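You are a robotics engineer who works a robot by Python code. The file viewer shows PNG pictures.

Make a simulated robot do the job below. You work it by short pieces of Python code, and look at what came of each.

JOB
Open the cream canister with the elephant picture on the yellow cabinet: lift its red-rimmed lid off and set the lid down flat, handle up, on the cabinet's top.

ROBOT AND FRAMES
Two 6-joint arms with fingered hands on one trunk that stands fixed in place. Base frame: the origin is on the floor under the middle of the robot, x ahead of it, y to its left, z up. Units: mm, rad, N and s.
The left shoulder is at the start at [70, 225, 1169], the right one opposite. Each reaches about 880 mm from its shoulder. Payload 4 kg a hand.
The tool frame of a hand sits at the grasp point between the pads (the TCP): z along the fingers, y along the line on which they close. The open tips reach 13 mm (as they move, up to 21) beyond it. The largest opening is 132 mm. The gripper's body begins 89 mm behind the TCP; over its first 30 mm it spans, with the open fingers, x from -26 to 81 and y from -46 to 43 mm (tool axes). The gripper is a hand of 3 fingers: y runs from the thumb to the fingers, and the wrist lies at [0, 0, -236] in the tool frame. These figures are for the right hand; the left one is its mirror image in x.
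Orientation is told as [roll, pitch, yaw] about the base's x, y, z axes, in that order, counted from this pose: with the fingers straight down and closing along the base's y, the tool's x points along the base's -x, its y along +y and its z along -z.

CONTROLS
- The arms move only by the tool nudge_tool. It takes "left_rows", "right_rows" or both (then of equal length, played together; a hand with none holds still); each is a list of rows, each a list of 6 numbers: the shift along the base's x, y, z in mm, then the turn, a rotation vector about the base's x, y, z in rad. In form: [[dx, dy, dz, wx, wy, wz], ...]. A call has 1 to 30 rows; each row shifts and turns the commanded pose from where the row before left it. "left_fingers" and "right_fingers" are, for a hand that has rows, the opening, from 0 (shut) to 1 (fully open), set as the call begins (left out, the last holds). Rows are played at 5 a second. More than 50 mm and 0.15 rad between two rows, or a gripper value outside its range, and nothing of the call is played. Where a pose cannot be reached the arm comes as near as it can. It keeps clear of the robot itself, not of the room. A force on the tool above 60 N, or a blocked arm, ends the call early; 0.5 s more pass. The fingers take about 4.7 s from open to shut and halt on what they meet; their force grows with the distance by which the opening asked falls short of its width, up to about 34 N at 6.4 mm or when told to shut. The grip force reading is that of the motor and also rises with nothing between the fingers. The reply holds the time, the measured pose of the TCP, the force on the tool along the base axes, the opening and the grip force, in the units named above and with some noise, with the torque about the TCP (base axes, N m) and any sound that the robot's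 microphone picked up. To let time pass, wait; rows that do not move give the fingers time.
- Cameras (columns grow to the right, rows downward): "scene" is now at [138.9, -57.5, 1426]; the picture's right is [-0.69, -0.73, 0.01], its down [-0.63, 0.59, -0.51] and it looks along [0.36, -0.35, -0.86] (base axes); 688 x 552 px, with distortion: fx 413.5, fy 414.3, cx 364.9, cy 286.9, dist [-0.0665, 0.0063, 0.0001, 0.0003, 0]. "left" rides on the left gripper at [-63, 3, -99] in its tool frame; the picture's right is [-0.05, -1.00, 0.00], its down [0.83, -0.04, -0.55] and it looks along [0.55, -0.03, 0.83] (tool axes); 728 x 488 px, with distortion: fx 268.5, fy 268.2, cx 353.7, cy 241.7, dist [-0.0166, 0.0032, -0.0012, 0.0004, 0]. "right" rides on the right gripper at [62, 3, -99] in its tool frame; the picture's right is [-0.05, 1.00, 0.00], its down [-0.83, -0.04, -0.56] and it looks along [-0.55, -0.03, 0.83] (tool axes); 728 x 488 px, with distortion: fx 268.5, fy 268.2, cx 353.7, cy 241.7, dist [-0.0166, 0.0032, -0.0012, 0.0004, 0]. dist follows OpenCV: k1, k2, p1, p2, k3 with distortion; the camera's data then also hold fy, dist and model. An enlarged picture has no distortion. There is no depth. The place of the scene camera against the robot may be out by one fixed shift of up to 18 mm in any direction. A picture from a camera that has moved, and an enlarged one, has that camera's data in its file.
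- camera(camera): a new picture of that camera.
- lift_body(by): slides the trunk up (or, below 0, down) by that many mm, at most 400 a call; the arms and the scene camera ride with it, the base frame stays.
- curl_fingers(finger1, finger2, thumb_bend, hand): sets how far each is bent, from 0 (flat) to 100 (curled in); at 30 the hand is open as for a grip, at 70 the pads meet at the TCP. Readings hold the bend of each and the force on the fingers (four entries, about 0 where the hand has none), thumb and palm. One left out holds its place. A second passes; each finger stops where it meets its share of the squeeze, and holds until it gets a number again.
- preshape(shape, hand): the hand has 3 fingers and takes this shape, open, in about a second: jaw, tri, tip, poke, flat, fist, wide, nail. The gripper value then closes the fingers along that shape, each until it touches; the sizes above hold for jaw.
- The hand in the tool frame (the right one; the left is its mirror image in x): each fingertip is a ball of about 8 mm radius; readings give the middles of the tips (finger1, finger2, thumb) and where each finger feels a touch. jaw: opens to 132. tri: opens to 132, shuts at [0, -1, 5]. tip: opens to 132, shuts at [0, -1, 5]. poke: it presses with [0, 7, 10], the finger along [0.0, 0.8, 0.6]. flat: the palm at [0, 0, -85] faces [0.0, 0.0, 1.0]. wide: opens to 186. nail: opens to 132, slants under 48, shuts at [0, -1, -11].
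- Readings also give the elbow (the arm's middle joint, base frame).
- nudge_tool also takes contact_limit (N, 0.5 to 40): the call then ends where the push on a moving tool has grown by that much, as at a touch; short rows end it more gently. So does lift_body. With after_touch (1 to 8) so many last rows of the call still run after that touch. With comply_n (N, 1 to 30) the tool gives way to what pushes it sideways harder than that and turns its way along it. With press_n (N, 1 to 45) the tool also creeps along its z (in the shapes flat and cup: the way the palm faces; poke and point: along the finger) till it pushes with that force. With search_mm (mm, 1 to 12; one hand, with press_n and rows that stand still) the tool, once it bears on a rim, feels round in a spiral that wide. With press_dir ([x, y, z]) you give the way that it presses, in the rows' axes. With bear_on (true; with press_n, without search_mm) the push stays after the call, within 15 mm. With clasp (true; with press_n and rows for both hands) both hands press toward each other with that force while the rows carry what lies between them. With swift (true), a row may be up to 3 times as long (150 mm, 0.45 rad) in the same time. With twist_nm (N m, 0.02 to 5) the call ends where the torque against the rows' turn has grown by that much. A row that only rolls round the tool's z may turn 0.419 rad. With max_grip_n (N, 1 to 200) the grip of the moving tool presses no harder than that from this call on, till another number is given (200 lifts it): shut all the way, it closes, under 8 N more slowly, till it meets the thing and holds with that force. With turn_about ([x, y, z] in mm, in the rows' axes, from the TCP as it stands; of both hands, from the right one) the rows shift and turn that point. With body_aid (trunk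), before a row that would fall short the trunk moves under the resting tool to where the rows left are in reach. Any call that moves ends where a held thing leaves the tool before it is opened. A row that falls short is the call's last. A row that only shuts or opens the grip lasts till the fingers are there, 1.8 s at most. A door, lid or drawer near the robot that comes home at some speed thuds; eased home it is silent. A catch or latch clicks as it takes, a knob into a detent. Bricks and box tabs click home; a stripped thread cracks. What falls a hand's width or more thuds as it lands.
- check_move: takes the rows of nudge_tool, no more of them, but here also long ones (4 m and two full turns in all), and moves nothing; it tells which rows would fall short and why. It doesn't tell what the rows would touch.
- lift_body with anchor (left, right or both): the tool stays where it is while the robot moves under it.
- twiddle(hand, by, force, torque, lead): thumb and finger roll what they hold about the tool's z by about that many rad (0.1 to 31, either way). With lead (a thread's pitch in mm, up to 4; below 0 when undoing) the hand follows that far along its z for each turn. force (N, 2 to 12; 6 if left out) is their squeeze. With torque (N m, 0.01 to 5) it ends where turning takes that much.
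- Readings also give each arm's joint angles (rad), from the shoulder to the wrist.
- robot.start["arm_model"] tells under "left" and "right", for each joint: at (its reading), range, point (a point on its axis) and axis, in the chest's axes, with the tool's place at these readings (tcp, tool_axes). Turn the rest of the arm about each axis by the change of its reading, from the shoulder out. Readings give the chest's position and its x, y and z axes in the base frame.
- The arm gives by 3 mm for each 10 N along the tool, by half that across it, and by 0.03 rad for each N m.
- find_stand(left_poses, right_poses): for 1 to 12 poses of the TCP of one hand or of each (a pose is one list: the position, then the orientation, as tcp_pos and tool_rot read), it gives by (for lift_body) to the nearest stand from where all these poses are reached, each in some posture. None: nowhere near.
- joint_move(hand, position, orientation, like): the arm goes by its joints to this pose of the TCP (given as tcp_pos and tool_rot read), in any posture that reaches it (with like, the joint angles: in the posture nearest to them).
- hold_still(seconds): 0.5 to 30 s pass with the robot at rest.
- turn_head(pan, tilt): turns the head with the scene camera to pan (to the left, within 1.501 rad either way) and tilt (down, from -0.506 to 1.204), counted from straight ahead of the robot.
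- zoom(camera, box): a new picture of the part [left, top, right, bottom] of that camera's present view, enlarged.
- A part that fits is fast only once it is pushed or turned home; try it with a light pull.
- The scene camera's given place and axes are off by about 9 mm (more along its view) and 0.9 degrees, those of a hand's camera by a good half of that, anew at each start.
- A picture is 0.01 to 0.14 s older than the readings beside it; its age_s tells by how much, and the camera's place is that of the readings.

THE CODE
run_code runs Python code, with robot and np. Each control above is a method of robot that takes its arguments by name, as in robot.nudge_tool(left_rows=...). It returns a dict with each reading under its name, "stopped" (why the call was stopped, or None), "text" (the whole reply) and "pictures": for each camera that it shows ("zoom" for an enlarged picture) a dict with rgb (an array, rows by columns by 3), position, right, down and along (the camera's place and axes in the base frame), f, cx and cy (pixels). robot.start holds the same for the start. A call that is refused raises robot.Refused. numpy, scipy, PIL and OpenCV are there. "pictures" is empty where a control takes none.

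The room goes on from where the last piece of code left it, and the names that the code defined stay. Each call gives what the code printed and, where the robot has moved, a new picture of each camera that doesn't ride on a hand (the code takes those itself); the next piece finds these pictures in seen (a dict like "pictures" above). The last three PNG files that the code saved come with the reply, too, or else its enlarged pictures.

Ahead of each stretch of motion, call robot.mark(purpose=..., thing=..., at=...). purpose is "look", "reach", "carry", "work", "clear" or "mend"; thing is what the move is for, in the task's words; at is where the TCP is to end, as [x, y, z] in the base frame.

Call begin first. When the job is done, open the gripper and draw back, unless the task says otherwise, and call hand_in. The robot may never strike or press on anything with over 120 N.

Request:
begin()

```text
The code runs in /workdir/runs/start0.
time: 0.0
left_tcp_pos: [659.5, 225.3, 1075.9]
left_tool_rot: [-0.001, 0.003, 0.0]
left_ft_force: [-0.1, 0.1, 0.5]
left_torque: [0.0, 0.0, -0.04]
left_finger_gap: 131.9
left_grasp_force: 0.1
left_shape: jaw
left_bend: [30.0, 30.0, 30.0]
left_finger forces: [0.0, 0.0, 0.0, 0.0, 0.0, 0.0]
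left_fingertips: [[-12.0, 73.4, 5.1], [12.3, 73.8, 5.9], [-0.3, -74.7, 4.4]]
left_joint angles: [2.354, 0.0, 0.0, 1.037, 0.0, -1.3, 1.571]
left_elbow: [321.5, 223.2, 1376.6]
right_tcp_pos: [664.4, -223.6, 1117.6]
right_tool_rot: [0.0, -0.016, 0.001]
right_ft_force: [-0.9, 0.2, 0.1]
right_torque: [0.0, 0.02, -0.02]
right_finger_gap: 131.8
right_grasp_force: 0.1
right_shape: jaw
right_bend: [30.0, 30.0, 30.0]
right_finger forces: [0.1, 0.0, 0.1, 0.0, 0.1, 0.0]
right_fingertips: [[10.8, 73.8, 5.2], [-12.2, 74.4, 4.8], [-0.1, -75.0, 4.5]]
right_joint angles: [2.372, 0.0, 0.0, 0.935, 0.0, -1.401, -1.571]
right_elbow: [315.6, -223.8, 1380.9]
trunk travel left (down, up): [-702.0, 138.0]
chest position: [22.0, 0.3, 1168.2]
chest axes: [[0.9998, 0.0, -0.0197], [0.0, 1.0, 0.0], [0.0197, 0.0, 0.9998]]
head pan, tilt: [-0.756, 1.026]
at 0 s; pictures: scene
```

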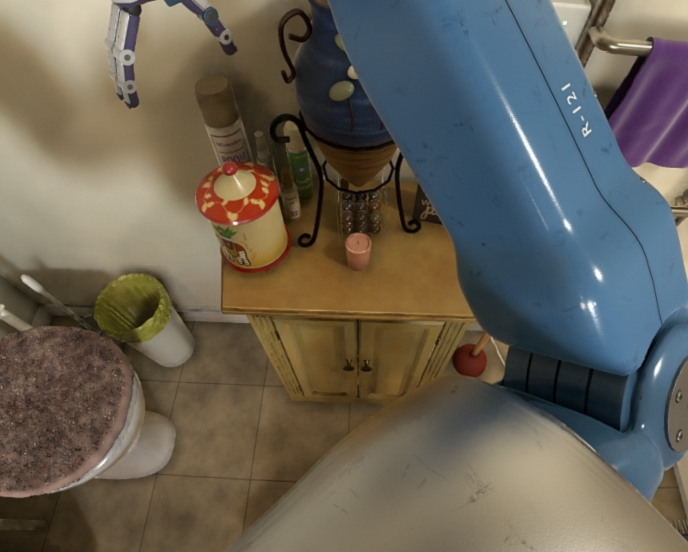

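```python
from PIL import Image
import json
def save(p,name):
    Image.fromarray(np.asarray(p['rgb']).astype(np.uint8)).save(name)
def info(p):
    return {k:(np.round(v,4).tolist() if not isinstance(v,str) else v) for k,v in p.items() if k!='rgb'}
print(robot.start.keys())
print(robot.start['arm_model'])
s0=robot.start['pictures']['scene']; print(info(s0))
r=robot.zoom(camera='scene',box=[170,130,350,290]); z0=r['pictures']['zoom']; print(info(z0)); save(z0,'z0.png')
r=robot.camera(camera='right'); r0=r['pictures']['right']; print(info(r0)); save(r0,'r0.png')
r=robot.camera(camera='left'); l0=r['pictures']['left']; print(info(l0)); save(l0,'l0.png')
```

```text
dict_keys(['stopped', 'text', 'time', 'left_tcp_pos', 'left_tool_rot', 'left_ft_force', 'left_torque', 'left_finger_gap', 'left_grasp_force', 'left_shape', 'left_bend', 'left_finger forces', 'left_fingertips', 'left_joint angles', 'left_elbow', 'right_tcp_pos', 'right_tool_rot', 'right_ft_force', 'right_torque', 'right_finger_gap', 'right_grasp_force', 'right_shape', 'right_bend', 'right_finger forces', 'right_fingertips', 'right_joint angles', 'right_elbow', 'trunk travel left (down, up)', 'chest position', 'chest axes', 'head pan, tilt', 'pictures', 'arm_model'])
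{'left': {'at': [2.35532, 0.00035, 0.0, 1.03638, -0.00052, -1.30044, 1.5708], 'range': [[-1.15192, 2.96706], [-0.40143, 2.56563], [0.0, 0.0], [0.03491, 2.51327], [-2.86234, 2.86234], [-2.00713, 2.00713], [-3.00197, 3.00197]], 'point': [[46.9, 155.0, 1.3], [46.9, 225.0, 1.3], [114.1, 225.0, 71.0], [292.3, 225.1, 212.8], [398.1, 225.1, 218.6], [608.1, 225.2, 168.9], [610.2, 225.2, 113.9]], 'axis': [[0.0, -1.0, 0.0], [-0.7203, 0.0, 0.6937], [0.0, 0.0, 0.0], [-0.0003, 1.0, -0.0003], [-0.9732, -0.0002, 0.2302], [0.0001, -1.0, -0.0003], [-0.0381, -0.0003, 0.9993]], 'slides': [False, False, False, False, False, False, False], 'tcp': [617.1, 225.3, -67.3], 'tool_axes': [[-0.9993, -0.0001, -0.0381], [-0.0001, 1.0, 0.0003], [0.0381, 0.0003, -0.9993]]}, 'right': {'at': [2.37138, -0.00017, 0.0, 0.9355, 0.0, -1.4008, -1.57027], 'range': [[-1.15192, 2.96706], [-0.40143, 2.56563], [0.0, 0.0], [0.03491, 2.51327], [-2.86234, 2.86234], [-2.00713, 2.00713], [-3.00197, 3.00197]], 'point': [[46.9, -155.0, 1.3], [46.9, -225.0, 1.3], [112.9, -225.0, 72.0], [288.8, -224.9, 216.7], [393.2, -224.9, 234.9], [607.6, -224.9, 210.1], [610.6, -224.9, 155.2]], 'axis': [[0.0, -1.0, 0.0], [0.7314, 0.0, -0.6819], [0.0, 0.0, 0.0], [-0.0002, 1.0, -0.0002], [0.9934, 0.0001, -0.1148], [0.0002, -1.0, 0.0002], [0.0549, -0.0002, -0.9985]], 'slides': [False, False, False, False, False, False, False], 'tcp': [620.6, -224.9, -25.9], 'tool_axes': [[-0.9985, 0.0004, -0.0549], [0.0004, 1.0, -0.0002], [0.0549, -0.0002, -0.9985]]}}
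{'position': [138.9, -57.5, 1426.0], 'right': [-0.686, -0.7275, 0.0135], 'down': [-0.6326, 0.5871, -0.505], 'along': [0.3595, -0.355, -0.863], 'f': 413.5, 'cx': 364.9, 'cy': 286.9, 'fy': 414.3, 'dist': [-0.0665, 0.0063, 0.0001, 0.0003, 0.0], 'model': 'radial', 'age_s': 0.018}
{'position': [138.9, -57.5, 1426.0], 'right': [-0.686, -0.7275, 0.0135], 'down': [-0.6326, 0.5871, -0.505], 'along': [0.3595, -0.355, -0.863], 'f': 1383.1, 'cx': 703.3, 'cy': 537.2, 'age_s': 0.018}
{'position': [601.9, -221.7, 1216.0], 'right': [0.0513, 0.9987, 0.0005], 'down': [0.8214, -0.0425, 0.5688], 'along': [0.568, -0.0288, -0.8224], 'f': 268.5, 'cx': 353.7, 'cy': 241.7, 'fy': 268.2, 'dist': [-0.0166, 0.0032, -0.0012, 0.0004, 0.0], 'model': 'radial', 'age_s': 0.042}
{'position': [723.4, 229.1, 1174.8], 'right': [0.0535, -0.9985, 0.0005], 'down': [-0.8298, -0.0442, 0.5565], 'along': [-0.5556, -0.0302, -0.8309], 'f': 268.5, 'cx': 353.7, 'cy': 241.7, 'fy': 268.2, 'dist': [-0.0166, 0.0032, -0.0012, 0.0004, 0.0], 'model': 'radial', 'age_s': 0.029}
at 0 s; pictures: z0.png, r0.png, l0.png
```

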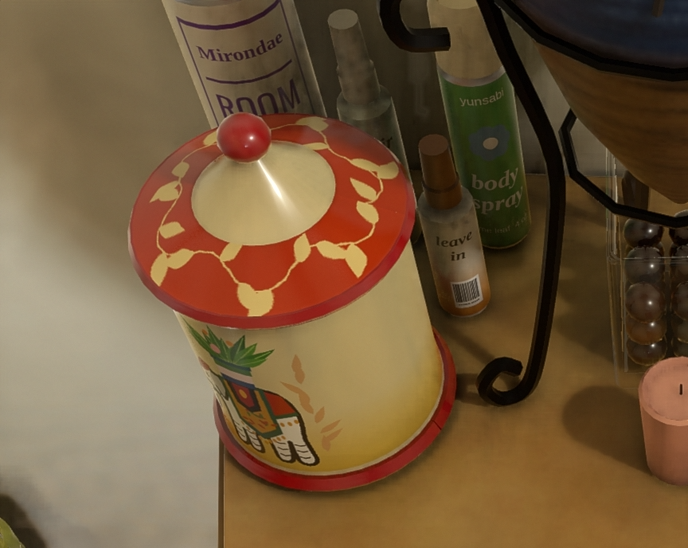

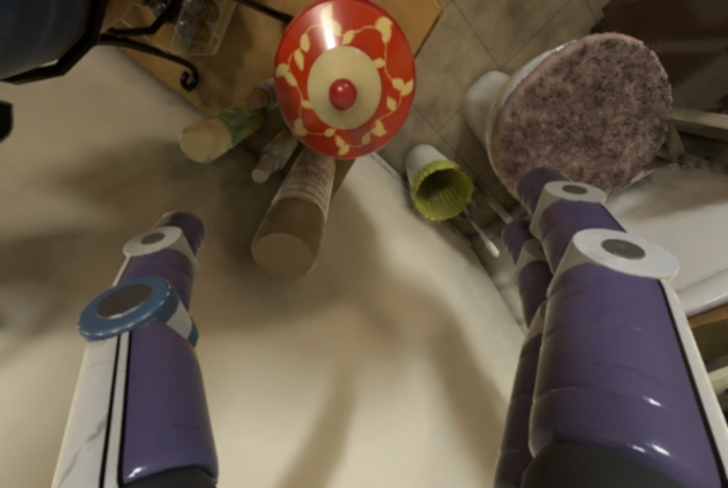

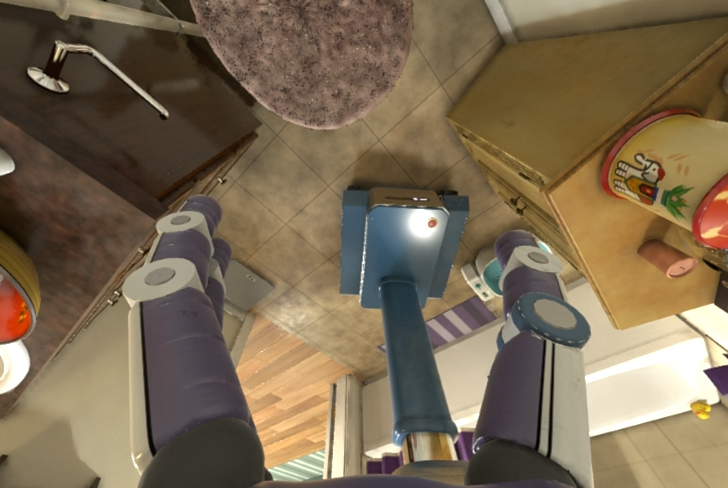

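```python
import cv2
def ray(p,u,v):
    fx=p['f']; fy=p.get('fy',fx)
    if 'dist' in p and p['dist'] is not None:
        K=np.array([[fx,0,p['cx']],[0,fy,p['cy']],[0,0,1.]])
        xy=cv2.undistortPointsIter(np.array([[[u,v]]],float),K,np.array(p['dist'],float),None,None,(3,50,1e-9))[0,0]
    else: xy=np.array([(u-p['cx'])/fx,(v-p['cy'])/fy])
    d=np.array(p['along'])+xy[0]*np.array(p['right'])+xy[1]*np.array(p['down'])
    return np.array(p['position'],float),d/np.linalg.norm(d)
def proj(p,X):
    X=np.atleast_2d(np.array(X,float))-np.array(p['position'])
    z=X@np.array(p['along']); x=X@np.array(p['right'])/z; y=X@np.array(p['down'])/z
    if 'dist' in p and p['dist'] is not None:
        k1,k2,p1,p2,k3=p['dist']; r2=x*x+y*y; s=1+k1*r2+k2*r2**2+k3*r2**3
        x,y=x*s+2*p1*x*y+p2*(r2+2*x*x), y*s+p1*(r2+2*y*y)+2*p2*x*y
    return np.c_[p['cx']+p['f']*x,p['cy']+p.get('fy',p['f'])*y]
def tri(*rs):
    A=np.zeros((3,3));b=np.zeros(3)
    for o,d in rs:
        M=np.eye(3)-np.outer(d,d);A+=M;b+=M@o
    X=np.linalg.solve(A,b)
    return X.round(1),[round(float(np.linalg.norm(np.cross(X-o,d))),1) for o,d in rs]
def onz(p,u,v,z):
    o,d=ray(p,u,v); return (o+d*(z-o[2])/d[2]).round(1)
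print('knob',tri(ray(z0,243.5,137),ray(r0,343,94)))
print('corner',tri(ray(s0,222,308),ray(r0,443,10),ray(l0,548,192)))
print('corner2',tri(ray(s0,222,308),ray(l0,548,192)))
print('candle',tri(ray(s0,358,243),ray(l0,682,267)))
r=robot.zoom(camera='right',box=[230,0,470,180]); zr=r['pictures']['zoom']; save(zr,'zr.png'); print(info(zr))
r=robot.zoom(camera='left',box=[520,80,728,340]); zl=r['pictures']['zoom']; save(zl,'zl.png'); print(info(zl))
r=robot.zoom(camera='scene',box=[200,130,500,360]); z1=r['pictures']['zoom']; save(z1,'z1.png'); print(info(z1))
```

```text
knob (array([ 625.3, -233.7,  971.4]), [2.3, 2.3])
corner (array([ 559.7, -106.3,  760.1]), [4.4, 4.3, 3.1])
corner2 (array([ 561.7, -109.3,  755.9]), [2.1, 2.1])
candle (array([ 463.7, -357.5,  821. ]), [3.0, 3.0])
{'position': [601.9, -221.7, 1216.0], 'right': [0.0513, 0.9987, 0.0005], 'down': [0.8214, -0.0425, 0.5688], 'along': [0.568, -0.0288, -0.8224], 'f': 712.8, 'cx': 374.3, 'cy': 649.2, 'age_s': 0.042}
{'position': [723.4, 229.1, 1174.8], 'right': [0.0535, -0.9985, 0.0005], 'down': [-0.8298, -0.0442, 0.5565], 'along': [-0.5556, -0.0302, -0.8309], 'f': 491.0, 'cx': 27.4, 'cy': 300.1, 'age_s': 0.029}
{'position': [138.9, -57.5, 1426.0], 'right': [-0.686, -0.7275, 0.0135], 'down': [-0.6326, 0.5871, -0.505], 'along': [0.3595, -0.355, -0.863], 'f': 930.2, 'cx': 378.8, 'cy': 370.6, 'age_s': 0.018}
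at 0 s; pictures: zr.png, zl.png, z1.png
```

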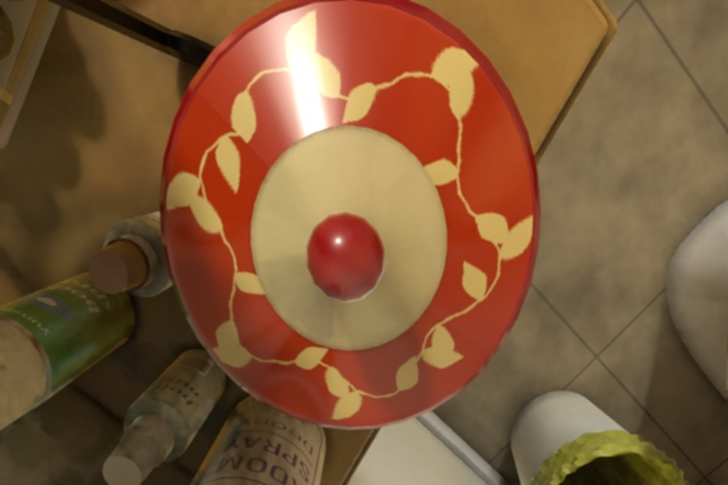

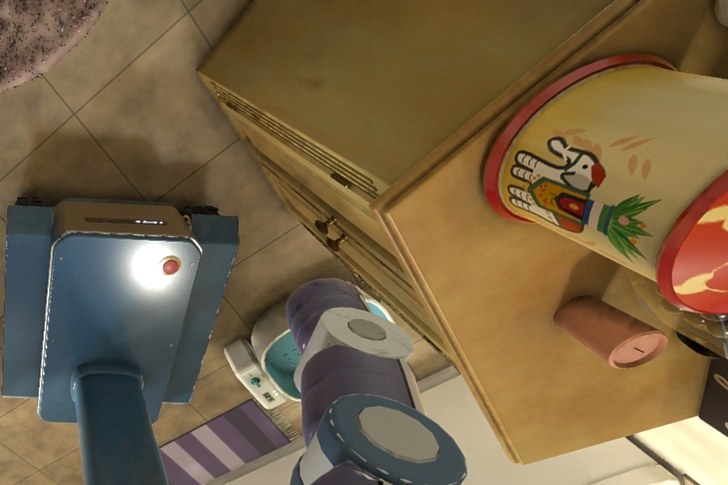

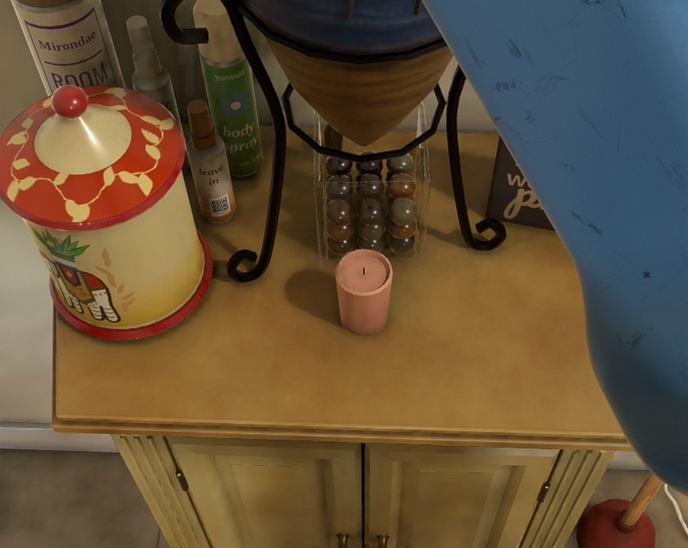

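```python
from scipy.optimize import least_squares
print('knob',tri(ray(z0,243.5,137.5),ray(zr,345.5,256.5)))
Kn=tri(ray(z0,243.5,137.5),ray(zr,345.5,256.5))[0]
def ang(p,a,b):
    return np.arccos(ray(p,*a)[1]@ray(p,*b)[1])
print('knob dia',ang(zr,(307,256),(384,256))*np.linalg.norm(Kn-zr['position']), ang(z0,(217,138),(270.5,138))*np.linalg.norm(Kn-z0['position']))
print('corner',tri(ray(z1,55,417),ray(zl,383,209)), tri(ray(z1,53,426),ray(zl,373,205),ray(zr,619,28)))
print('wick',tri(ray(z1,364,274),ray(zl,635,348)))
rimR=[(162,200),(170,140),(215,47),(280,3),(420,3),(480,50),(520,115),(540,200),(530,280),(490,360),(430,410),(360,428),(290,416),(230,378),(185,305),(166,250)]
rimS=[(128,235),(135,200),(165,158),(205,132),(290,114),(340,121),(385,146),(410,180),(416,212),(405,250),(375,288),(330,314),(260,328),(200,320),(155,295),(135,265)]
for z in (900,910,920,930,940):
    for nm,p,pts in (('R',zr,rimR),('S',z0,rimS),('L',zl,[(728,170),(700,195),(675,225),(661,255),(657,280),(665,302),(685,312)])):
        P=np.array([onz(p,u,v,z)[:2] for u,v in pts])
        f=least_squares(lambda c:np.linalg.norm(P-c[:2],axis=1)-c[2],[620,-230,60])
        print(z,nm,f.x.round(1),np.abs(f.fun).mean().round(2))
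for z in (750,760,770):
  print(z,'edge',[onz(z1,*q,z)[:2].tolist() for q in [(55,417),(55,300),(360,428),(625,438),(500,133),(280,127)]])
  print(z,'L',[onz(zl,*q,z)[:2].tolist() for q in [(383,209),(523,463),(700,415),(640,5)]])
  print(z,'items',[onz(z1,*q,z)[:2].tolist() for q in [(364,318),(245,280),(485,249),(490,222),(553,232)]])
  P=np.array([onz(z0,u,v,z)[:2] for u,v in [(215,420),(235,462),(275,484),(320,492),(370,482),(415,457),(445,420),(457,380)]])
  f=least_squares(lambda c:np.linalg.norm(P-c[:2],axis=1)-c[2],[620,-230,60]); print('base',f.x.round(1))
r=robot.zoom(camera='scene',box=[190,150,300,238]); z2=r['pictures']['zoom']; save(z2,'z2.png')
r=robot.zoom(camera='scene',box=[160,0,460,240]); z3=r['pictures']['zoom']; save(z3,'z3.png')
```

```text
knob (array([ 625.6, -233.7,  970.9]), [2.3, 2.3])
knob dia 23.274932768885478 23.244054320624848
corner (array([ 561.8, -109.2,  755.5]), [3.5, 3.5]) (array([ 559.3, -101.4,  751.5]), [5.3, 3.6, 4.6])
wick (array([ 462.5, -357.3,  819.5]), [3.0, 3.0])
900 R [ 628.3 -231.8   72.3] 0.33
900 S [ 644.  -243.5   72.4] 0.76
900 L [ 628.2 -249.6   76.7] 0.44
910 R [ 627.5 -231.5   70. ] 0.33
910 S [ 634.4 -240.    71.1] 0.75
910 L [ 631.6 -232.2   74. ] 0.42
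920 R [ 626.6 -231.2   67.8] 0.32
920 S [ 624.8 -236.5   69.7] 0.73
920 L [ 635.2 -214.9   71.3] 0.4
930 R [ 625.8 -230.8   65.5] 0.31
930 S [ 615.2 -232.9   68.3] 0.72
930 L [ 638.5 -197.3   68.3] 0.37
940 R [ 624.9 -230.5   63.2] 0.3
940 S [ 605.6 -229.4   66.9] 0.71
940 L [ 642.  -179.8   65.5] 0.35
750 edge [[568.0, -112.4], [665.7, -176.8], [391.6, -287.3], [238.6, -438.5], [537.4, -611.2], [691.0, -455.9]]
750 L [[558.3, -109.9], [212.3, -463.4], [312.9, -625.6], [727.0, -226.6]]
750 items [[467.9, -362.5], [569.6, -312.4], [448.1, -495.0], [466.7, -521.4], [418.9, -555.7]]
base [ 646.2 -243.7   72.3]
760 edge [[561.6, -111.6], [657.9, -175.0], [387.8, -283.9], [237.1, -432.9], [531.5, -603.0], [682.9, -450.0]]
760 L [[562.2, -101.9], [224.4, -447.1], [322.5, -605.5], [726.9, -215.9]]
760 items [[463.0, -358.0], [563.3, -308.6], [443.6, -488.5], [461.8, -514.5], [414.8, -548.3]]
base [ 638.7 -240.9   71.2]
770 edge [[555.3, -110.7], [650.1, -173.2], [384.1, -280.5], [235.6, -427.2], [525.6, -594.8], [674.7, -444.1]]
770 L [[566.1, -93.9], [236.4, -430.8], [332.2, -585.3], [726.8, -205.1]]
770 items [[458.1, -353.5], [556.9, -304.8], [439.0, -482.1], [457.0, -507.7], [410.7, -541.0]]
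base [ 631.2 -238.2   70.1]
at 0 s; pictures: z2.png, z3.png
```

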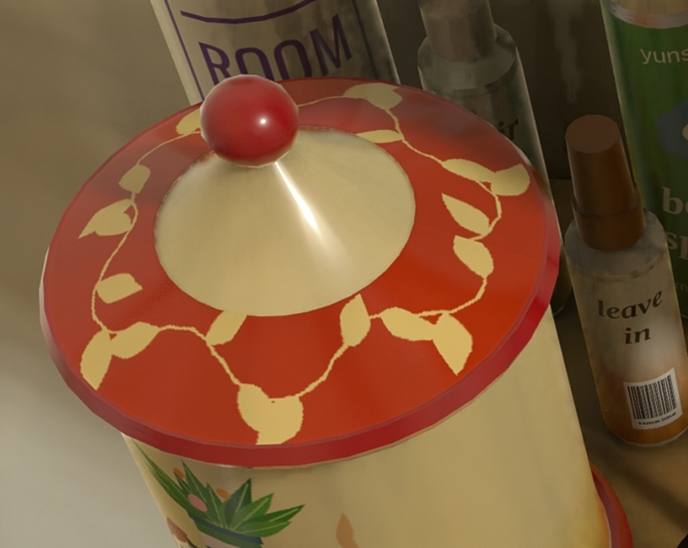

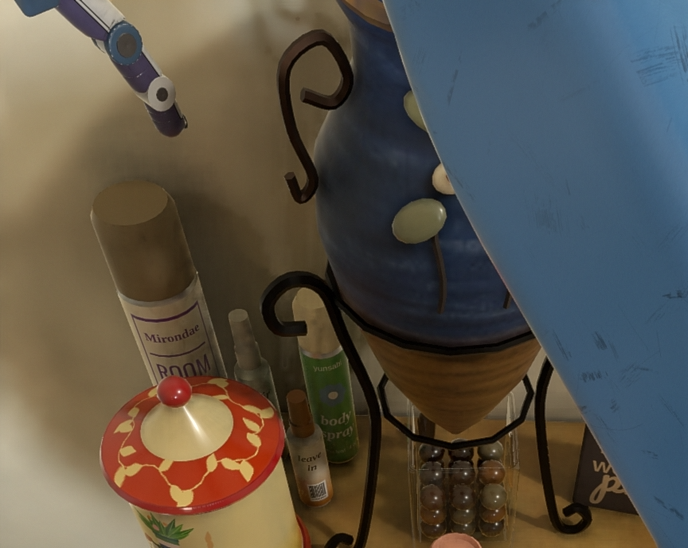

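```python
print('spray top',tri(ray(z3,133,203),ray(r0,283,253)))
r=robot.zoom(camera='right',box=[0,0,300,200]); zr2=r['pictures']['zoom']; save(zr2,'zr2.png')
r=robot.zoom(camera='left',box=[590,210,728,345]); zl2=r['pictures']['zoom']; save(zl2,'zl2.png')
O=np.array([562,-107.]);U=np.array([-0.705,-0.709]);V=np.array([0.709,-0.705])
def uv(P): d=np.array(P[:2])-O; return np.array([d@U,d@V]).round(0)
def xy(u,v): return O+u*U+v*V
# top-down rectification on the cabinet top
def rect(p,z):
    us,vs=np.meshgrid(np.arange(-100,600),np.arange(380,-60,-1))
    P=O+us[...,None]*U+vs[...,None]*V
    X=np.c_[P.reshape(-1,2),np.full(us.size,z)]
    q=proj(p,X).reshape(us.shape+(2,)).astype(np.float32)
    im=cv2.remap(np.asarray(p['rgb']).astype(np.uint8),q[...,0],q[...,1],cv2.INTER_LINEAR)
    cv2.circle(im,(100+380,380-88),69,(0,255,0),1)
    return im
Image.fromarray(np.vstack([rect(s0,758),rect(l0,758)])).save('rect.png')
```

```text
spray top (array([ 735.6, -292.1, 1033.9]), [3.4, 3.4])
at 0 s; pictures: zr2.png, zl2.png, rect.png
```

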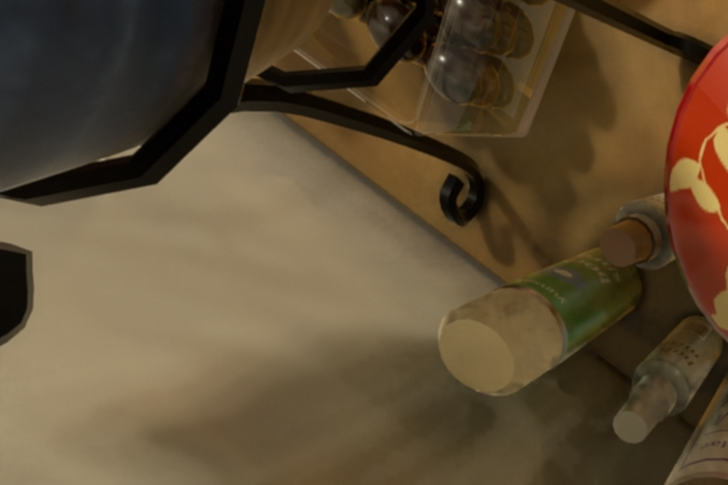

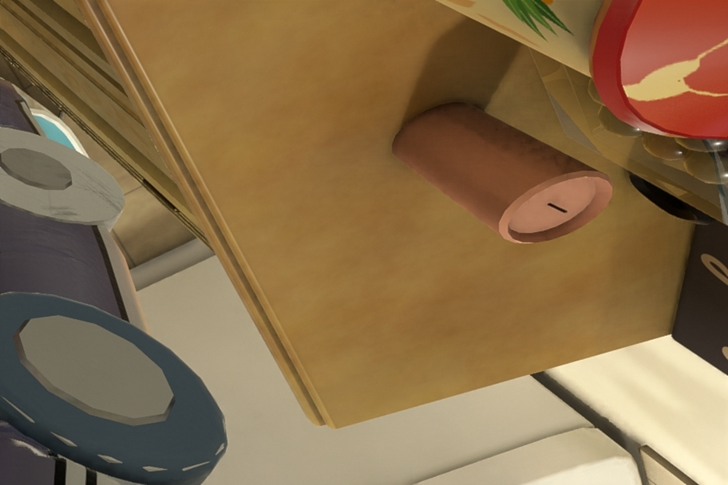

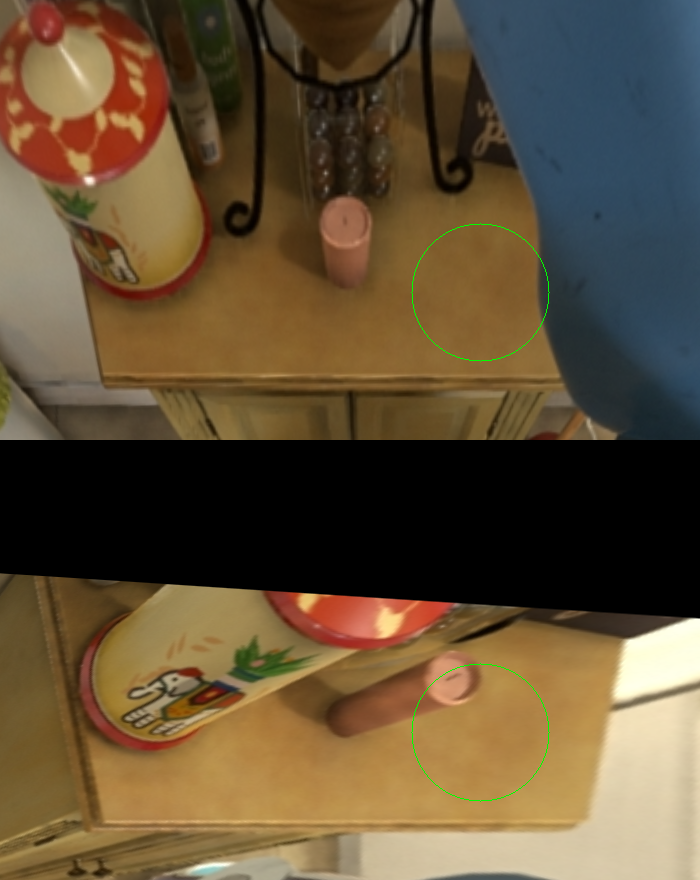

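```python
print('back foot',uv(onz(zr2,465,220,762)), 'feet',uv(onz(z1,245,280,760)),uv(onz(z1,485,249,760)))
for nm,p,q in [('tip',z3,(455,433)),('curlL',z3,(262,305)),('handleL',z3,(278,70)),('bodyL',z3,(314,170)),('handle low',z3,(300,200))]:
    print(nm,[(z,uv(onz(p,*q,z)).tolist()) for z in (850,900,950,1000,1050,1100,1150,1200)])
for nm,p,q in [('blk',zr2,(30,270)),('ring',zr2,(160,182)),('ring2',zr2,(240,105))]:
    print(nm,[(z,uv(onz(p,*q,z)).tolist()) for z in (900,950,1000,1050,1100,1150)])
print(xy(375,88))
from scipy.spatial.transform import Rotation as Rot
st=robot.start
p0=np.array(st['right_tcp_pos'])
for yaw1,yaw2 in [(0,0),(0,-0.6),(-0.4,-0.78)]:
    W=[[626,-232,1020],[626,-232,975],[626,-232,1020],[*xy(130,20),1020],[*xy(300,20),960],[*xy(375,88),880],[*xy(375,88),825]]
    Y=[yaw1,yaw1,yaw1,(yaw1+yaw2)/2,yaw2,yaw2,yaw2]
    rows=[];pp=p0;yy=0
    for w,y in zip(W,Y):
        rows.append([*(np.array(w)-pp),0,0,y-yy]);pp=np.array(w);yy=y
    print(robot.check_move(right_rows=np.array(rows).tolist())['text'])
```

```text
back foot [208. 300.] feet [142. 143.] [354. 185.]
tip [(850, [243.0, 220.0]), (900, [245.0, 172.0]), (950, [247.0, 124.0]), (1000, [248.0, 76.0]), (1050, [250.0, 27.0]), (1100, [252.0, -21.0]), (1150, [254.0, -69.0]), (1200, [255.0, -117.0])]
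curlL [(850, [51.0, 379.0]), (900, [70.0, 317.0]), (950, [88.0, 255.0]), (1000, [107.0, 193.0]), (1050, [125.0, 131.0]), (1100, [143.0, 69.0]), (1150, [162.0, 7.0]), (1200, [180.0, -55.0])]
handleL [(850, [10.0, 801.0]), (900, [32.0, 702.0]), (950, [54.0, 604.0]), (1000, [76.0, 505.0]), (1050, [98.0, 407.0]), (1100, [120.0, 308.0]), (1150, [142.0, 209.0]), (1200, [164.0, 111.0])]
bodyL [(850, [76.0, 601.0]), (900, [92.0, 519.0]), (950, [109.0, 438.0]), (1000, [125.0, 357.0]), (1050, [141.0, 276.0]), (1100, [157.0, 195.0]), (1150, [174.0, 113.0]), (1200, [190.0, 32.0])]
handle low [(850, [68.0, 546.0]), (900, [84.0, 470.0]), (950, [102.0, 393.0]), (1000, [118.0, 317.0]), (1050, [135.0, 240.0]), (1100, [152.0, 164.0]), (1150, [169.0, 87.0]), (1200, [186.0, 11.0])]
blk [(900, [299.0, 392.0]), (950, [260.0, 347.0]), (1000, [221.0, 303.0]), (1050, [182.0, 258.0]), (1100, [143.0, 213.0]), (1150, [104.0, 168.0])]
ring [(900, [262.0, 314.0]), (950, [229.0, 282.0]), (1000, [196.0, 249.0]), (1050, [163.0, 217.0]), (1100, [130.0, 184.0]), (1150, [97.0, 152.0])]
ring2 [(900, [244.0, 263.0]), (950, [213.0, 239.0]), (1000, [183.0, 214.0]), (1050, [153.0, 190.0]), (1100, [123.0, 166.0]), (1150, [93.0, 141.0])]
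[ 360.017 -434.915]
right hand would fall short: row 5, 6, 7 (row 5: joint 1 at its end (1 is at the shoulder); short by 11.0 mm and 0.0 rad; the last pose is in reach with the trunk moved by 100.0 mm; with body_aid the robot looks for a place from which the rows are in reach)
right fingertips at the last pose, as now bent (base frame): [[347.0, -362.0, 820.0], [371.0, -362.0, 821.0], [359.0, -511.0, 821.0]]
right hand would fall short: row 5, 6, 7 (row 5: joint 1 at its end (1 is at the shoulder); short by 8.0 mm and 0.017 rad; the last pose is in reach with the trunk moved by 100.0 mm; with body_aid the robot looks for a place from which the rows are in reach)
right fingertips at the last pose, as now bent (base frame): [[391.0, -368.0, 820.0], [411.0, -382.0, 821.0], [317.0, -498.0, 821.0]]
right hand would fall short: row 5, 6, 7 (row 5: joint 1 at its end (1 is at the shoulder); short by 6.0 mm and 0.0 rad; the last pose is in reach with the trunk moved by 100.0 mm; with body_aid the robot looks for a place from which the rows are in reach)
right fingertips at the last pose, as now bent (base frame): [[403.0, -375.0, 820.0], [420.0, -392.0, 821.0], [306.0, -490.0, 821.0]]
at 0 s; pictures: scene
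```

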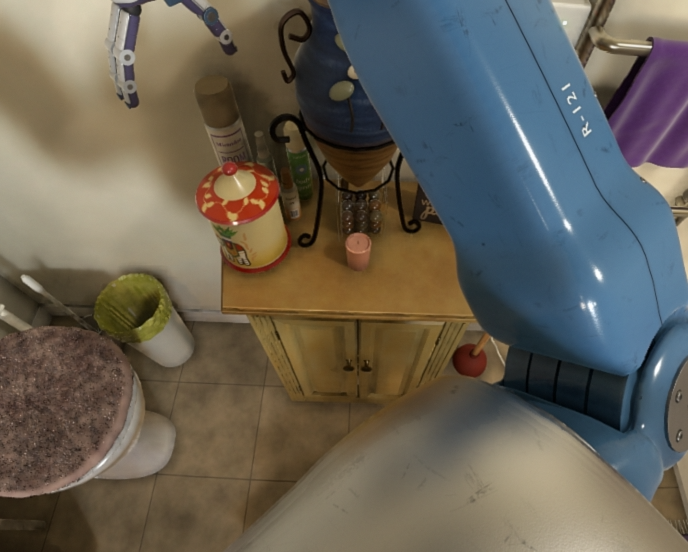

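```python
am=st['arm_model']['right']
R0=np.diag([-1.,1,-1])
def Rtool(rpy): return Rot.from_euler('xyz',rpy).as_matrix()@R0
def fk(q,cp,ca):
    R=np.eye(3);t=np.zeros(3);pts=[]
    for i in range(7):
        a=np.array(am['axis'][i]);p=np.array(am['point'][i]);pts.append(R@p+t)
        Ri=Rot.from_rotvec(a*(q[i]-am['at'][i])).as_matrix()
        t=R@(p-Ri@p)+t;R=R@Ri
    C=np.array(ca).T
    return C@(R@np.array(am['tcp'])+t)+cp, C@R@np.array(am['tool_axes']).T,[C@p+cp for p in pts]
cp=np.array(st['chest position']);ca=st['chest axes'];q0=np.array(st['right_joint angles'])
print(fk(q0,cp,ca)[:2])
def ik(P,rpy,dz,q):
    def f(q):
        p,R,_=fk(q,cp+[0,0,dz],ca); return np.r_[p-P,300*Rot.from_matrix(R@Rtool(rpy).T).as_rotvec(),q[2]]
    return least_squares(f,q).x
for dz in (0,60,80,100,130):
    print('dz',dz);q=q0
    for w in [[626,-232,975],[626,-232,975+dz],[*xy(90,50),1020],[*xy(170,10),980],[*xy(270,10),940],[*xy(350,40),910],[*xy(375,88),860],[*xy(375,88),825],[*xy(375,60),920]]:
        q=ik(np.array(w),[0,0,0],dz,q);pts=fk(q,cp+[0,0,dz],ca)[2]
        print(np.round(w),q.round(2),'elbow',pts[3].round(),uv(pts[3]),'wrist',pts[5].round())
```

```text
(array([ 642.06655093, -224.66307335, 1130.59653309]), array([[-9.99349069e-01, -2.15139055e-04,  3.61379696e-02],
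       [-2.07457926e-04,  1.00000007e+00, -8.21862428e-05],
       [-3.61378741e-02, -1.11692414e-04, -9.99349023e-01]]))
dz 0
[ 626 -232  975] [ 2.25  0.02 -0.    1.22 -0.01 -1.03 -1.58] elbow [ 338. -230. 1349.] [245. -72.] wrist [ 626. -232. 1211.]
[ 626 -232  975] [ 2.25  0.02 -0.    1.22 -0.01 -1.03 -1.58] elbow [ 338. -230. 1349.] [245. -72.] wrist [ 626. -232. 1211.]
[ 534. -206. 1020.] [ 2.59 -0.06  0.    1.67  0.06 -0.91 -1.58] elbow [ 264. -206. 1426.] [ 280. -141.] wrist [ 534. -206. 1256.]
[ 449. -235.  980.] [ 2.71  0.05 -0.    2.05 -0.07 -0.66 -1.53] elbow [ 231. -240. 1449.] [ 328. -141.] wrist [ 449. -235. 1216.]
[ 379. -305.  940.] [ 2.8   0.63 -0.    2.29 -1.   -0.72 -0.95] elbow [ 184. -415. 1404.] [485. -51.] wrist [ 379. -306. 1176.]
[ 344. -383.  910.] [ 3.06  1.57 -0.    2.25 -1.62 -1.55 -0.89] elbow [  99. -547. 1166.] [639. -18.] wrist [ 363. -370. 1145.]
[ 360. -435.  860.] [ 2.9   1.57  0.    2.06 -1.68 -1.4  -1.07] elbow [  98. -547. 1162.] [639. -19.] wrist [ 384. -425. 1093.]
[ 360. -435.  825.] [ 2.79  1.57 -0.    2.05 -1.73 -1.29 -1.07] elbow [  97. -547. 1158.] [640. -19.] wrist [ 375. -428. 1058.]
[ 340. -415.  920.] [ 3.1   1.57  0.    2.17 -1.59 -1.6  -0.98] elbow [  99. -547. 1167.] [639. -18.] wrist [ 378. -394. 1155.]
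dz 60
[ 626 -232  975] [ 2.15  0.02  0.    1.23 -0.01 -0.92 -1.58] elbow [ 355. -230. 1380.] [233. -60.] wrist [ 626. -232. 1211.]
[ 626 -232 1035] [ 2.25  0.02  0.    1.22 -0.01 -1.03 -1.58] elbow [ 338. -230. 1409.] [245. -72.] wrist [ 626. -232. 1271.]
[ 534. -206. 1020.] [ 2.48 -0.06 -0.    1.71  0.07 -0.77 -1.58] elbow [ 291. -205. 1463.] [ 260. -123.] wrist [ 534. -206. 1256.]
[ 449. -235.  980.] [ 2.56  0.05 -0.    2.06 -0.09 -0.5  -1.52] elbow [ 271. -241. 1481.] [ 300. -112.] wrist [ 449. -235. 1216.]
[ 379. -305.  940.] [ 2.6   0.61 -0.    2.27 -1.18 -0.56 -0.8 ] elbow [ 231. -409. 1439.] [448. -21.] wrist [ 379. -306. 1176.]
[ 344. -383.  910.] [ 2.85  1.57  0.    2.23 -1.75 -1.37 -0.89] elbow [  98. -547. 1220.] [639. -19.] wrist [ 355. -375. 1144.]
[ 360. -435.  860.] [ 2.72  1.57  0.    2.04 -1.77 -1.21 -1.07] elbow [  96. -547. 1216.] [640. -20.] wrist [ 367. -432. 1094.]
[ 360. -435.  825.] [ 2.79  1.83  0.    2.   -1.95 -1.35 -1.14] elbow [  69. -537. 1141.] [653. -47.] wrist [ 360. -435. 1061.]
[ 340. -415.  920.] [ 2.89  1.57  0.    2.15 -1.7  -1.42 -0.98] elbow [  98. -547. 1221.] [639. -19.] wrist [ 371. -398. 1151.]
dz 80
[ 626 -232  975] [ 2.11  0.02 -0.    1.22 -0.01 -0.89 -1.58] elbow [ 361. -230. 1389.] [229. -56.] wrist [ 626. -232. 1211.]
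[ 626 -232 1055] [ 2.25  0.02 -0.    1.22 -0.01 -1.03 -1.58] elbow [ 338. -230. 1429.] [245. -72.] wrist [ 626. -232. 1291.]
[ 534. -206. 1020.] [ 2.43 -0.06 -0.    1.71  0.07 -0.73 -1.58] elbow [ 301. -205. 1474.] [ 254. -116.] wrist [ 534. -206. 1256.]
[ 449. -235.  980.] [ 2.5   0.05 -0.    2.06 -0.09 -0.45 -1.52] elbow [ 285. -241. 1490.] [ 290. -102.] wrist [ 449. -235. 1216.]
[ 379. -305.  940.] [ 2.53  0.59  0.    2.26 -1.24 -0.5  -0.75] elbow [ 248. -405. 1450.] [433. -13.] wrist [ 379. -306. 1176.]
[ 344. -383.  910.] [ 2.79  1.57  0.    2.22 -1.79 -1.31 -0.89] elbow [  97. -547. 1238.] [640. -19.] wrist [ 351. -378. 1145.]
[ 360. -435.  860.] [ 2.66  1.57  0.    2.03 -1.8  -1.14 -1.07] elbow [  96. -547. 1235.] [641. -20.] wrist [ 360. -435. 1096.]
[ 360. -435.  825.] [ 2.31  1.17 -0.    1.97 -1.64 -0.67 -0.97] elbow [ 181. -522. 1311.] [562.  23.] wrist [ 360. -435. 1061.]
[ 340. -415.  920.] [ 2.82  1.57  0.    2.14 -1.74 -1.35 -0.98] elbow [  97. -547. 1239.] [640. -19.] wrist [ 367. -401. 1151.]
dz 100
[ 626 -232  975] [ 2.07  0.02  0.    1.21 -0.01 -0.86 -1.58] elbow [ 366. -230. 1397.] [225. -52.] wrist [ 626. -232. 1211.]
[ 626 -232 1075] [ 2.25  0.02  0.    1.22 -0.01 -1.03 -1.58] elbow [ 338. -230. 1449.] [245. -72.] wrist [ 626. -232. 1311.]
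[ 534. -206. 1020.] [ 2.39 -0.06  0.    1.71  0.07 -0.68 -1.58] elbow [ 310. -205. 1484.] [ 247. -109.] wrist [ 534. -206. 1256.]
[ 449. -235.  980.] [ 2.45  0.05  0.    2.05 -0.1  -0.4  -1.51] elbow [ 298. -240. 1497.] [281. -93.] wrist [ 449. -235. 1216.]
[ 379. -305.  940.] [ 2.45  0.57 -0.    2.24 -1.3  -0.45 -0.69] elbow [ 265. -399. 1459.] [417.  -5.] wrist [ 379. -306. 1176.]
[ 344. -383.  910.] [ 2.72  1.57  0.    2.21 -1.83 -1.24 -0.89] elbow [  96. -547. 1256.] [640. -20.] wrist [ 346. -382. 1146.]
[ 360. -435.  860.] [ 2.41  1.27  0.    1.99 -1.67 -0.8  -0.99] elbow [ 154. -533. 1320.] [589.  11.] wrist [ 360. -435. 1096.]
[ 360. -435.  825.] [ 2.19  1.07  0.    1.93 -1.61 -0.54 -0.93] elbow [ 213. -507. 1335.] [530.  35.] wrist [ 360. -435. 1061.]
[ 340. -415.  920.] [ 2.76  1.57 -0.    2.13 -1.78 -1.29 -0.98] elbow [  97. -547. 1257.] [640. -19.] wrist [ 361. -404. 1151.]
dz 130
[ 626 -232  975] [ 2.    0.02  0.    1.19 -0.01 -0.82 -1.58] elbow [ 374. -230. 1407.] [219. -47.] wrist [ 626. -232. 1211.]
[ 626 -232 1105] [ 2.25  0.02 -0.    1.22 -0.01 -1.03 -1.58] elbow [ 338. -230. 1479.] [245. -72.] wrist [ 626. -232. 1341.]
[ 534. -206. 1020.] [ 2.32 -0.06 -0.    1.7   0.07 -0.62 -1.58] elbow [ 324. -205. 1497.] [237. -99.] wrist [ 534. -206. 1256.]
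[ 449. -235.  980.] [ 2.36  0.05 -0.    2.03 -0.1  -0.33 -1.51] elbow [ 317. -240. 1506.] [267. -80.] wrist [ 449. -235. 1216.]
[ 379. -305.  940.] [ 2.34  0.53 -0.    2.2  -1.4  -0.37 -0.58] elbow [ 289. -389. 1471.] [392.   5.] wrist [ 379. -306. 1176.]
[ 344. -383.  910.] [ 2.46  1.23 -0.    2.17 -1.77 -0.84 -0.77] elbow [ 160. -529. 1362.] [583.  12.] wrist [ 344. -383. 1146.]
[ 360. -435.  860.] [ 2.22  1.09  0.    1.94 -1.62 -0.57 -0.94] elbow [ 205. -511. 1365.] [538.  32.] wrist [ 360. -435. 1096.]
[ 360. -435.  825.] [ 2.04  0.94  0.    1.86 -1.58 -0.37 -0.88] elbow [ 252. -485. 1357.] [487.  47.] wrist [ 360. -435. 1061.]
[ 340. -415.  920.] [ 2.66  1.57 -0.    2.11 -1.83 -1.19 -0.98] elbow [  96. -547. 1285.] [641. -20.] wrist [ 351. -409. 1153.]
at 0 s; pictures: none, as the robot has not moved
```

```python
def show(r,h='right'):
    print('stopped',r['stopped'],'t',r['time'],{k[len(h)+1:]:r[k] for k in r if k.startswith(h+'_')}, r.get('chest position'))
    for l in r['text'].splitlines():
        if 'sound' in l.lower() or 'heard' in l.lower(): print(l)
def line(r,P,rpy,n,ease=True):
    d=np.array(P,float)-r['right_tcp_pos']
    w=Rot.from_matrix(Rtool(rpy)@Rtool(r['right_tool_rot']).T).as_rotvec()
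    s=np.linspace(0,1,n+1)
    if ease: s=(1-np.cos(np.pi*s))/2
    return [(np.r_[d,w]*k).tolist() for k in np.diff(s)]
robot.mark(purpose='reach',thing='red-rimmed lid of the cream canister',at=[626,-233,1030])
r=robot.lift_body(by=125,anchor='right'); show(r)
if not r['stopped']:
    r=robot.nudge_tool(right_rows=line(r,[626,-233,1030],[0,0,-0.3],14),right_fingers=0.38); show(r)
    r=robot.camera(camera='right'); r1=r['pictures']['right']; save(r1,'r1.png'); print(info(r1)); print(proj(r1,Kn))
```

```text
stopped None t 2.4 {'tcp_pos': [665.3, -224.7, 1116.1], 'tool_rot': [0.0, -0.018, 0.001], 'ft_force': [-1.1, 0.3, 1.1], 'torque': [0.0, 0.0, 0.02], 'finger_gap': 131.8, 'grasp_force': 0.2, 'shape': 'jaw', 'bend': [30.0, 30.0, 30.0], 'finger forces': [0.0, 0.0, 0.0, 0.1, 0.1, 0.1], 'fingertips': [[10.8, 73.8, 5.2], [-12.2, 74.4, 4.8], [-0.1, -75.0, 4.5]], 'joint angles': [2.272, 0.0, 0.0, 1.157, 0.0, -1.079, -1.571], 'elbow': [336.5, -223.2, 1477.5]} [24.9, -0.3, 1292.8]
stopped None t 6.0 {'tcp_pos': [624.2, -233.8, 1030.8], 'tool_rot': [0.0, -0.003, -0.296], 'ft_force': [0.6, 0.7, 0.2], 'torque': [-0.01, 0.0, 0.0], 'finger_gap': 48.7, 'grasp_force': 0.0, 'shape': 'jaw', 'bend': [55.0, 55.0, 55.0], 'finger forces': [0.0, 0.0, 0.0, 0.1, 0.0, 0.0], 'fingertips': [[12.9, 32.6, 5.1], [-11.9, 31.8, 5.3], [-0.2, -34.4, 4.1]], 'joint angles': [2.239, 0.021, 0.0, 1.4, -0.019, -0.817, -1.276], 'elbow': [342.8, -232.0, 1471.9]} [25.1, -0.3, 1292.8]
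{'position': [565.4, -211.9, 1130.4], 'right': [0.343, 0.9393, -0.0003], 'down': [0.7792, -0.2844, 0.5585], 'along': [0.5245, -0.1918, -0.8296], 'f': 268.5, 'cx': 353.7, 'cy': 241.7, 'fy': 268.2, 'dist': [-0.0166, 0.0032, -0.0012, 0.0004, 0.0], 'model': 'radial', 'age_s': 0.017}
[[354.05581809 184.29709252]]
at 6 s; pictures: scene, r1.png
```

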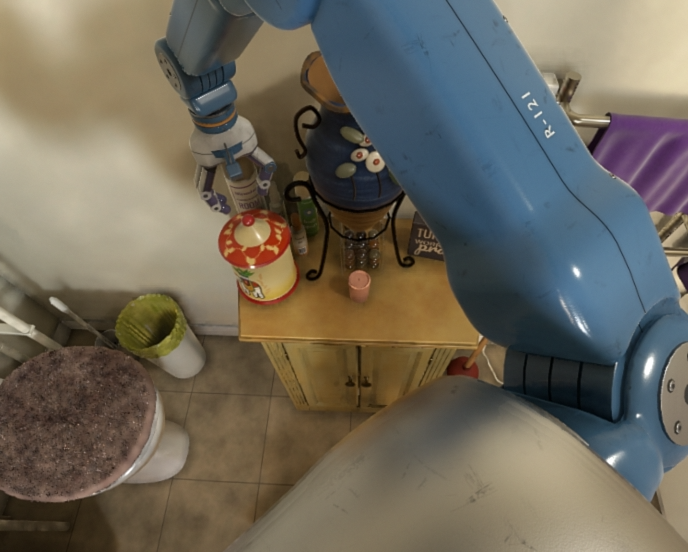

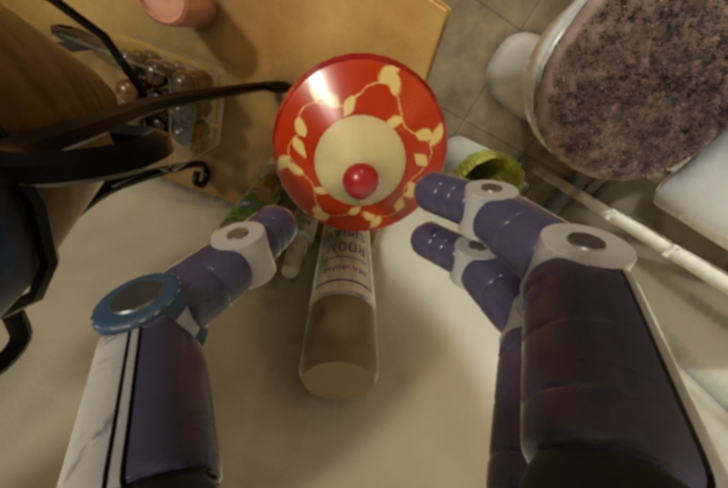

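```python
s1=seen['scene']
r=robot.zoom(camera='right',box=[230,110,490,284]); zr3=r['pictures']['zoom']
r=robot.zoom(camera='scene',box=[180,150,310,254]); zs3=r['pictures']['zoom']
def tipsW(r): return np.array(r['right_fingertips'])@Rtool(r['right_tool_rot']).T+r['right_tcp_pos']
def ov(p,pts,rads,name):
    im=np.asarray(p['rgb']).astype(np.uint8).copy()
    for X,rad in zip(pts,rads):
        q=proj(p,X)[0]; z=(np.array(X)-p['position'])@np.array(p['along'])
        cv2.circle(im,(int(round(q[0])),int(round(q[1]))),int(round(rad*p['f']/z)),(0,255,0),1); print(name,np.round(X,1),q.round(1))
    Image.fromarray(im).save(name)
T1=tipsW(r); rA=r
ov(zr3,[*T1,Kn],[8,8,8,11.6],'a.png'); ov(zs3,[*T1,Kn],[8,8,8,11.6],'b.png')
print(tri(ray(zr,345.5,256.5),ray(r1,360.5,180.5)), tri(ray(zr,345.5,256.5),ray(r1,360.5,180.5),ray(z0,243.5,137.5)))
```

```text
Traceback (most recent call last):
  File "code8", line 12, in <module>
    T1=tipsW(r); rA=r
  File "code8", line 5, in tipsW
    def tipsW(r): return np.array(r['right_fingertips'])@Rtool(r['right_tool_rot']).T+r['right_tcp_pos']
                                  ~^^^^^^^^^^^^^^^^^^^^
KeyError: 'right_fingertips'
at 6 s; pictures: 020_zoom.png, 021_zoom.png
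```

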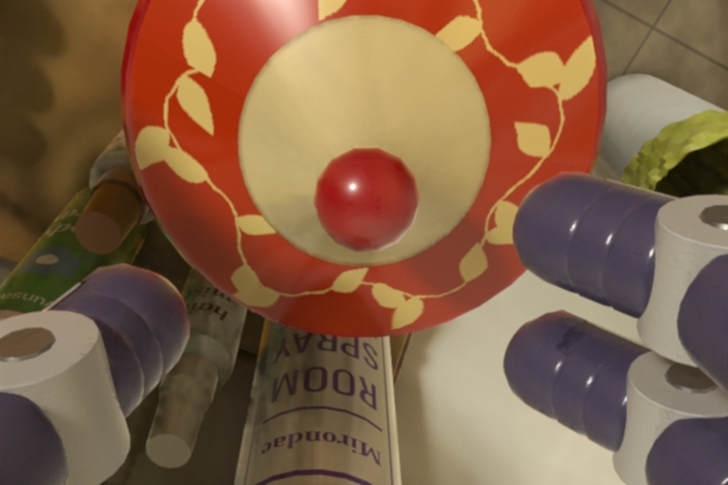

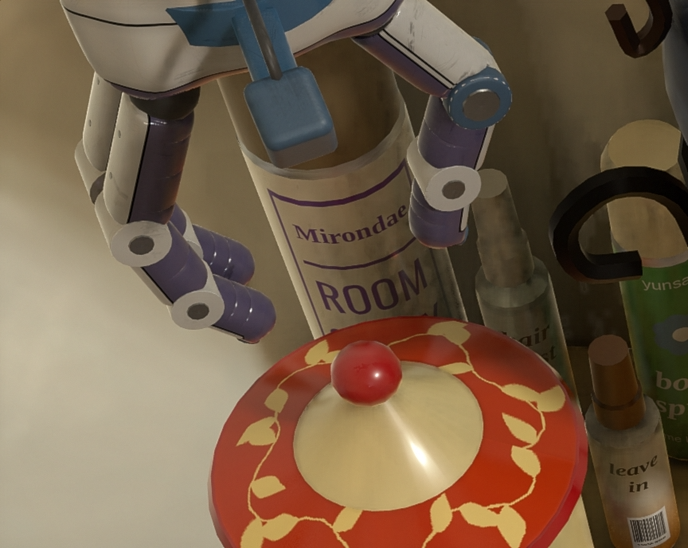

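```python
rA={'right_tcp_pos':[624.2,-233.8,1030.8],'right_tool_rot':[0,-0.003,-0.296],'right_fingertips':[[12.9,32.6,5.1],[-11.9,31.8,5.3],[-0.2,-34.4,4.1]]}
T1=tipsW(rA)
ov(zr3,[*T1,Kn],[8,8,8,11.6],'a.png'); ov(zs3,[*T1,Kn],[8,8,8,11.6],'b.png')
print(tri(ray(zr,345.5,256.5),ray(zr3,366,199)), tri(ray(zr3,366,199),ray(zs3,366.5,372.5)), tri(ray(zr,345.5,256.5),ray(zr3,366,199),ray(z0,243.5,137.5),ray(zs3,366.5,372.5)))
print(ang(zr3,(314.5,199),(418,199)),ang(zr,(307,256),(384,256)))
print('curl',tri(ray(zs3,553,235),ray(r1,172,147)))
print(info(s1))
```

```text
a.png [ 621.4 -198.9 1025.7] [552.6 245.6]
a.png [ 644.9 -206.9 1025.5] [533.2 378.4]
a.png [ 614.4 -266.8 1026.7] [135.3 341.9]
a.png [ 625.6 -233.7  970.9] [347.6 207.9]
b.png [ 621.4 -198.9 1025.7] [236.6 334.3]
b.png [ 644.9 -206.9 1025.5] [217.  280.4]
b.png [ 614.4 -266.8 1026.7] [423.7 236. ]
b.png [ 625.6 -233.7  970.9] [360.1 379.1]
(array([ 627.3, -230.8,  964.2]), [1.0, 1.0]) (array([ 620.1, -231.1,  980.3]), [3.3, 3.3]) (array([ 624.6, -233. ,  972.7]), [2.2, 4.1, 2.7, 3.3])
0.13534235342269238 0.09440807863722904
curl (array([ 568.3, -283.7, 1041.6]), [7.2, 7.2])
{'position': [141.6, -57.5, 1550.2], 'right': [-0.686, -0.7275, 0.0135], 'down': [-0.6326, 0.5871, -0.505], 'along': [0.3595, -0.355, -0.863], 'f': 413.5, 'cx': 364.9, 'cy': 286.9, 'fy': 414.3, 'dist': [-0.0665, 0.0063, 0.0001, 0.0003, 0.0], 'model': 'radial', 'age_s': 0.026}
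at 6 s; pictures: a.png, b.png
```

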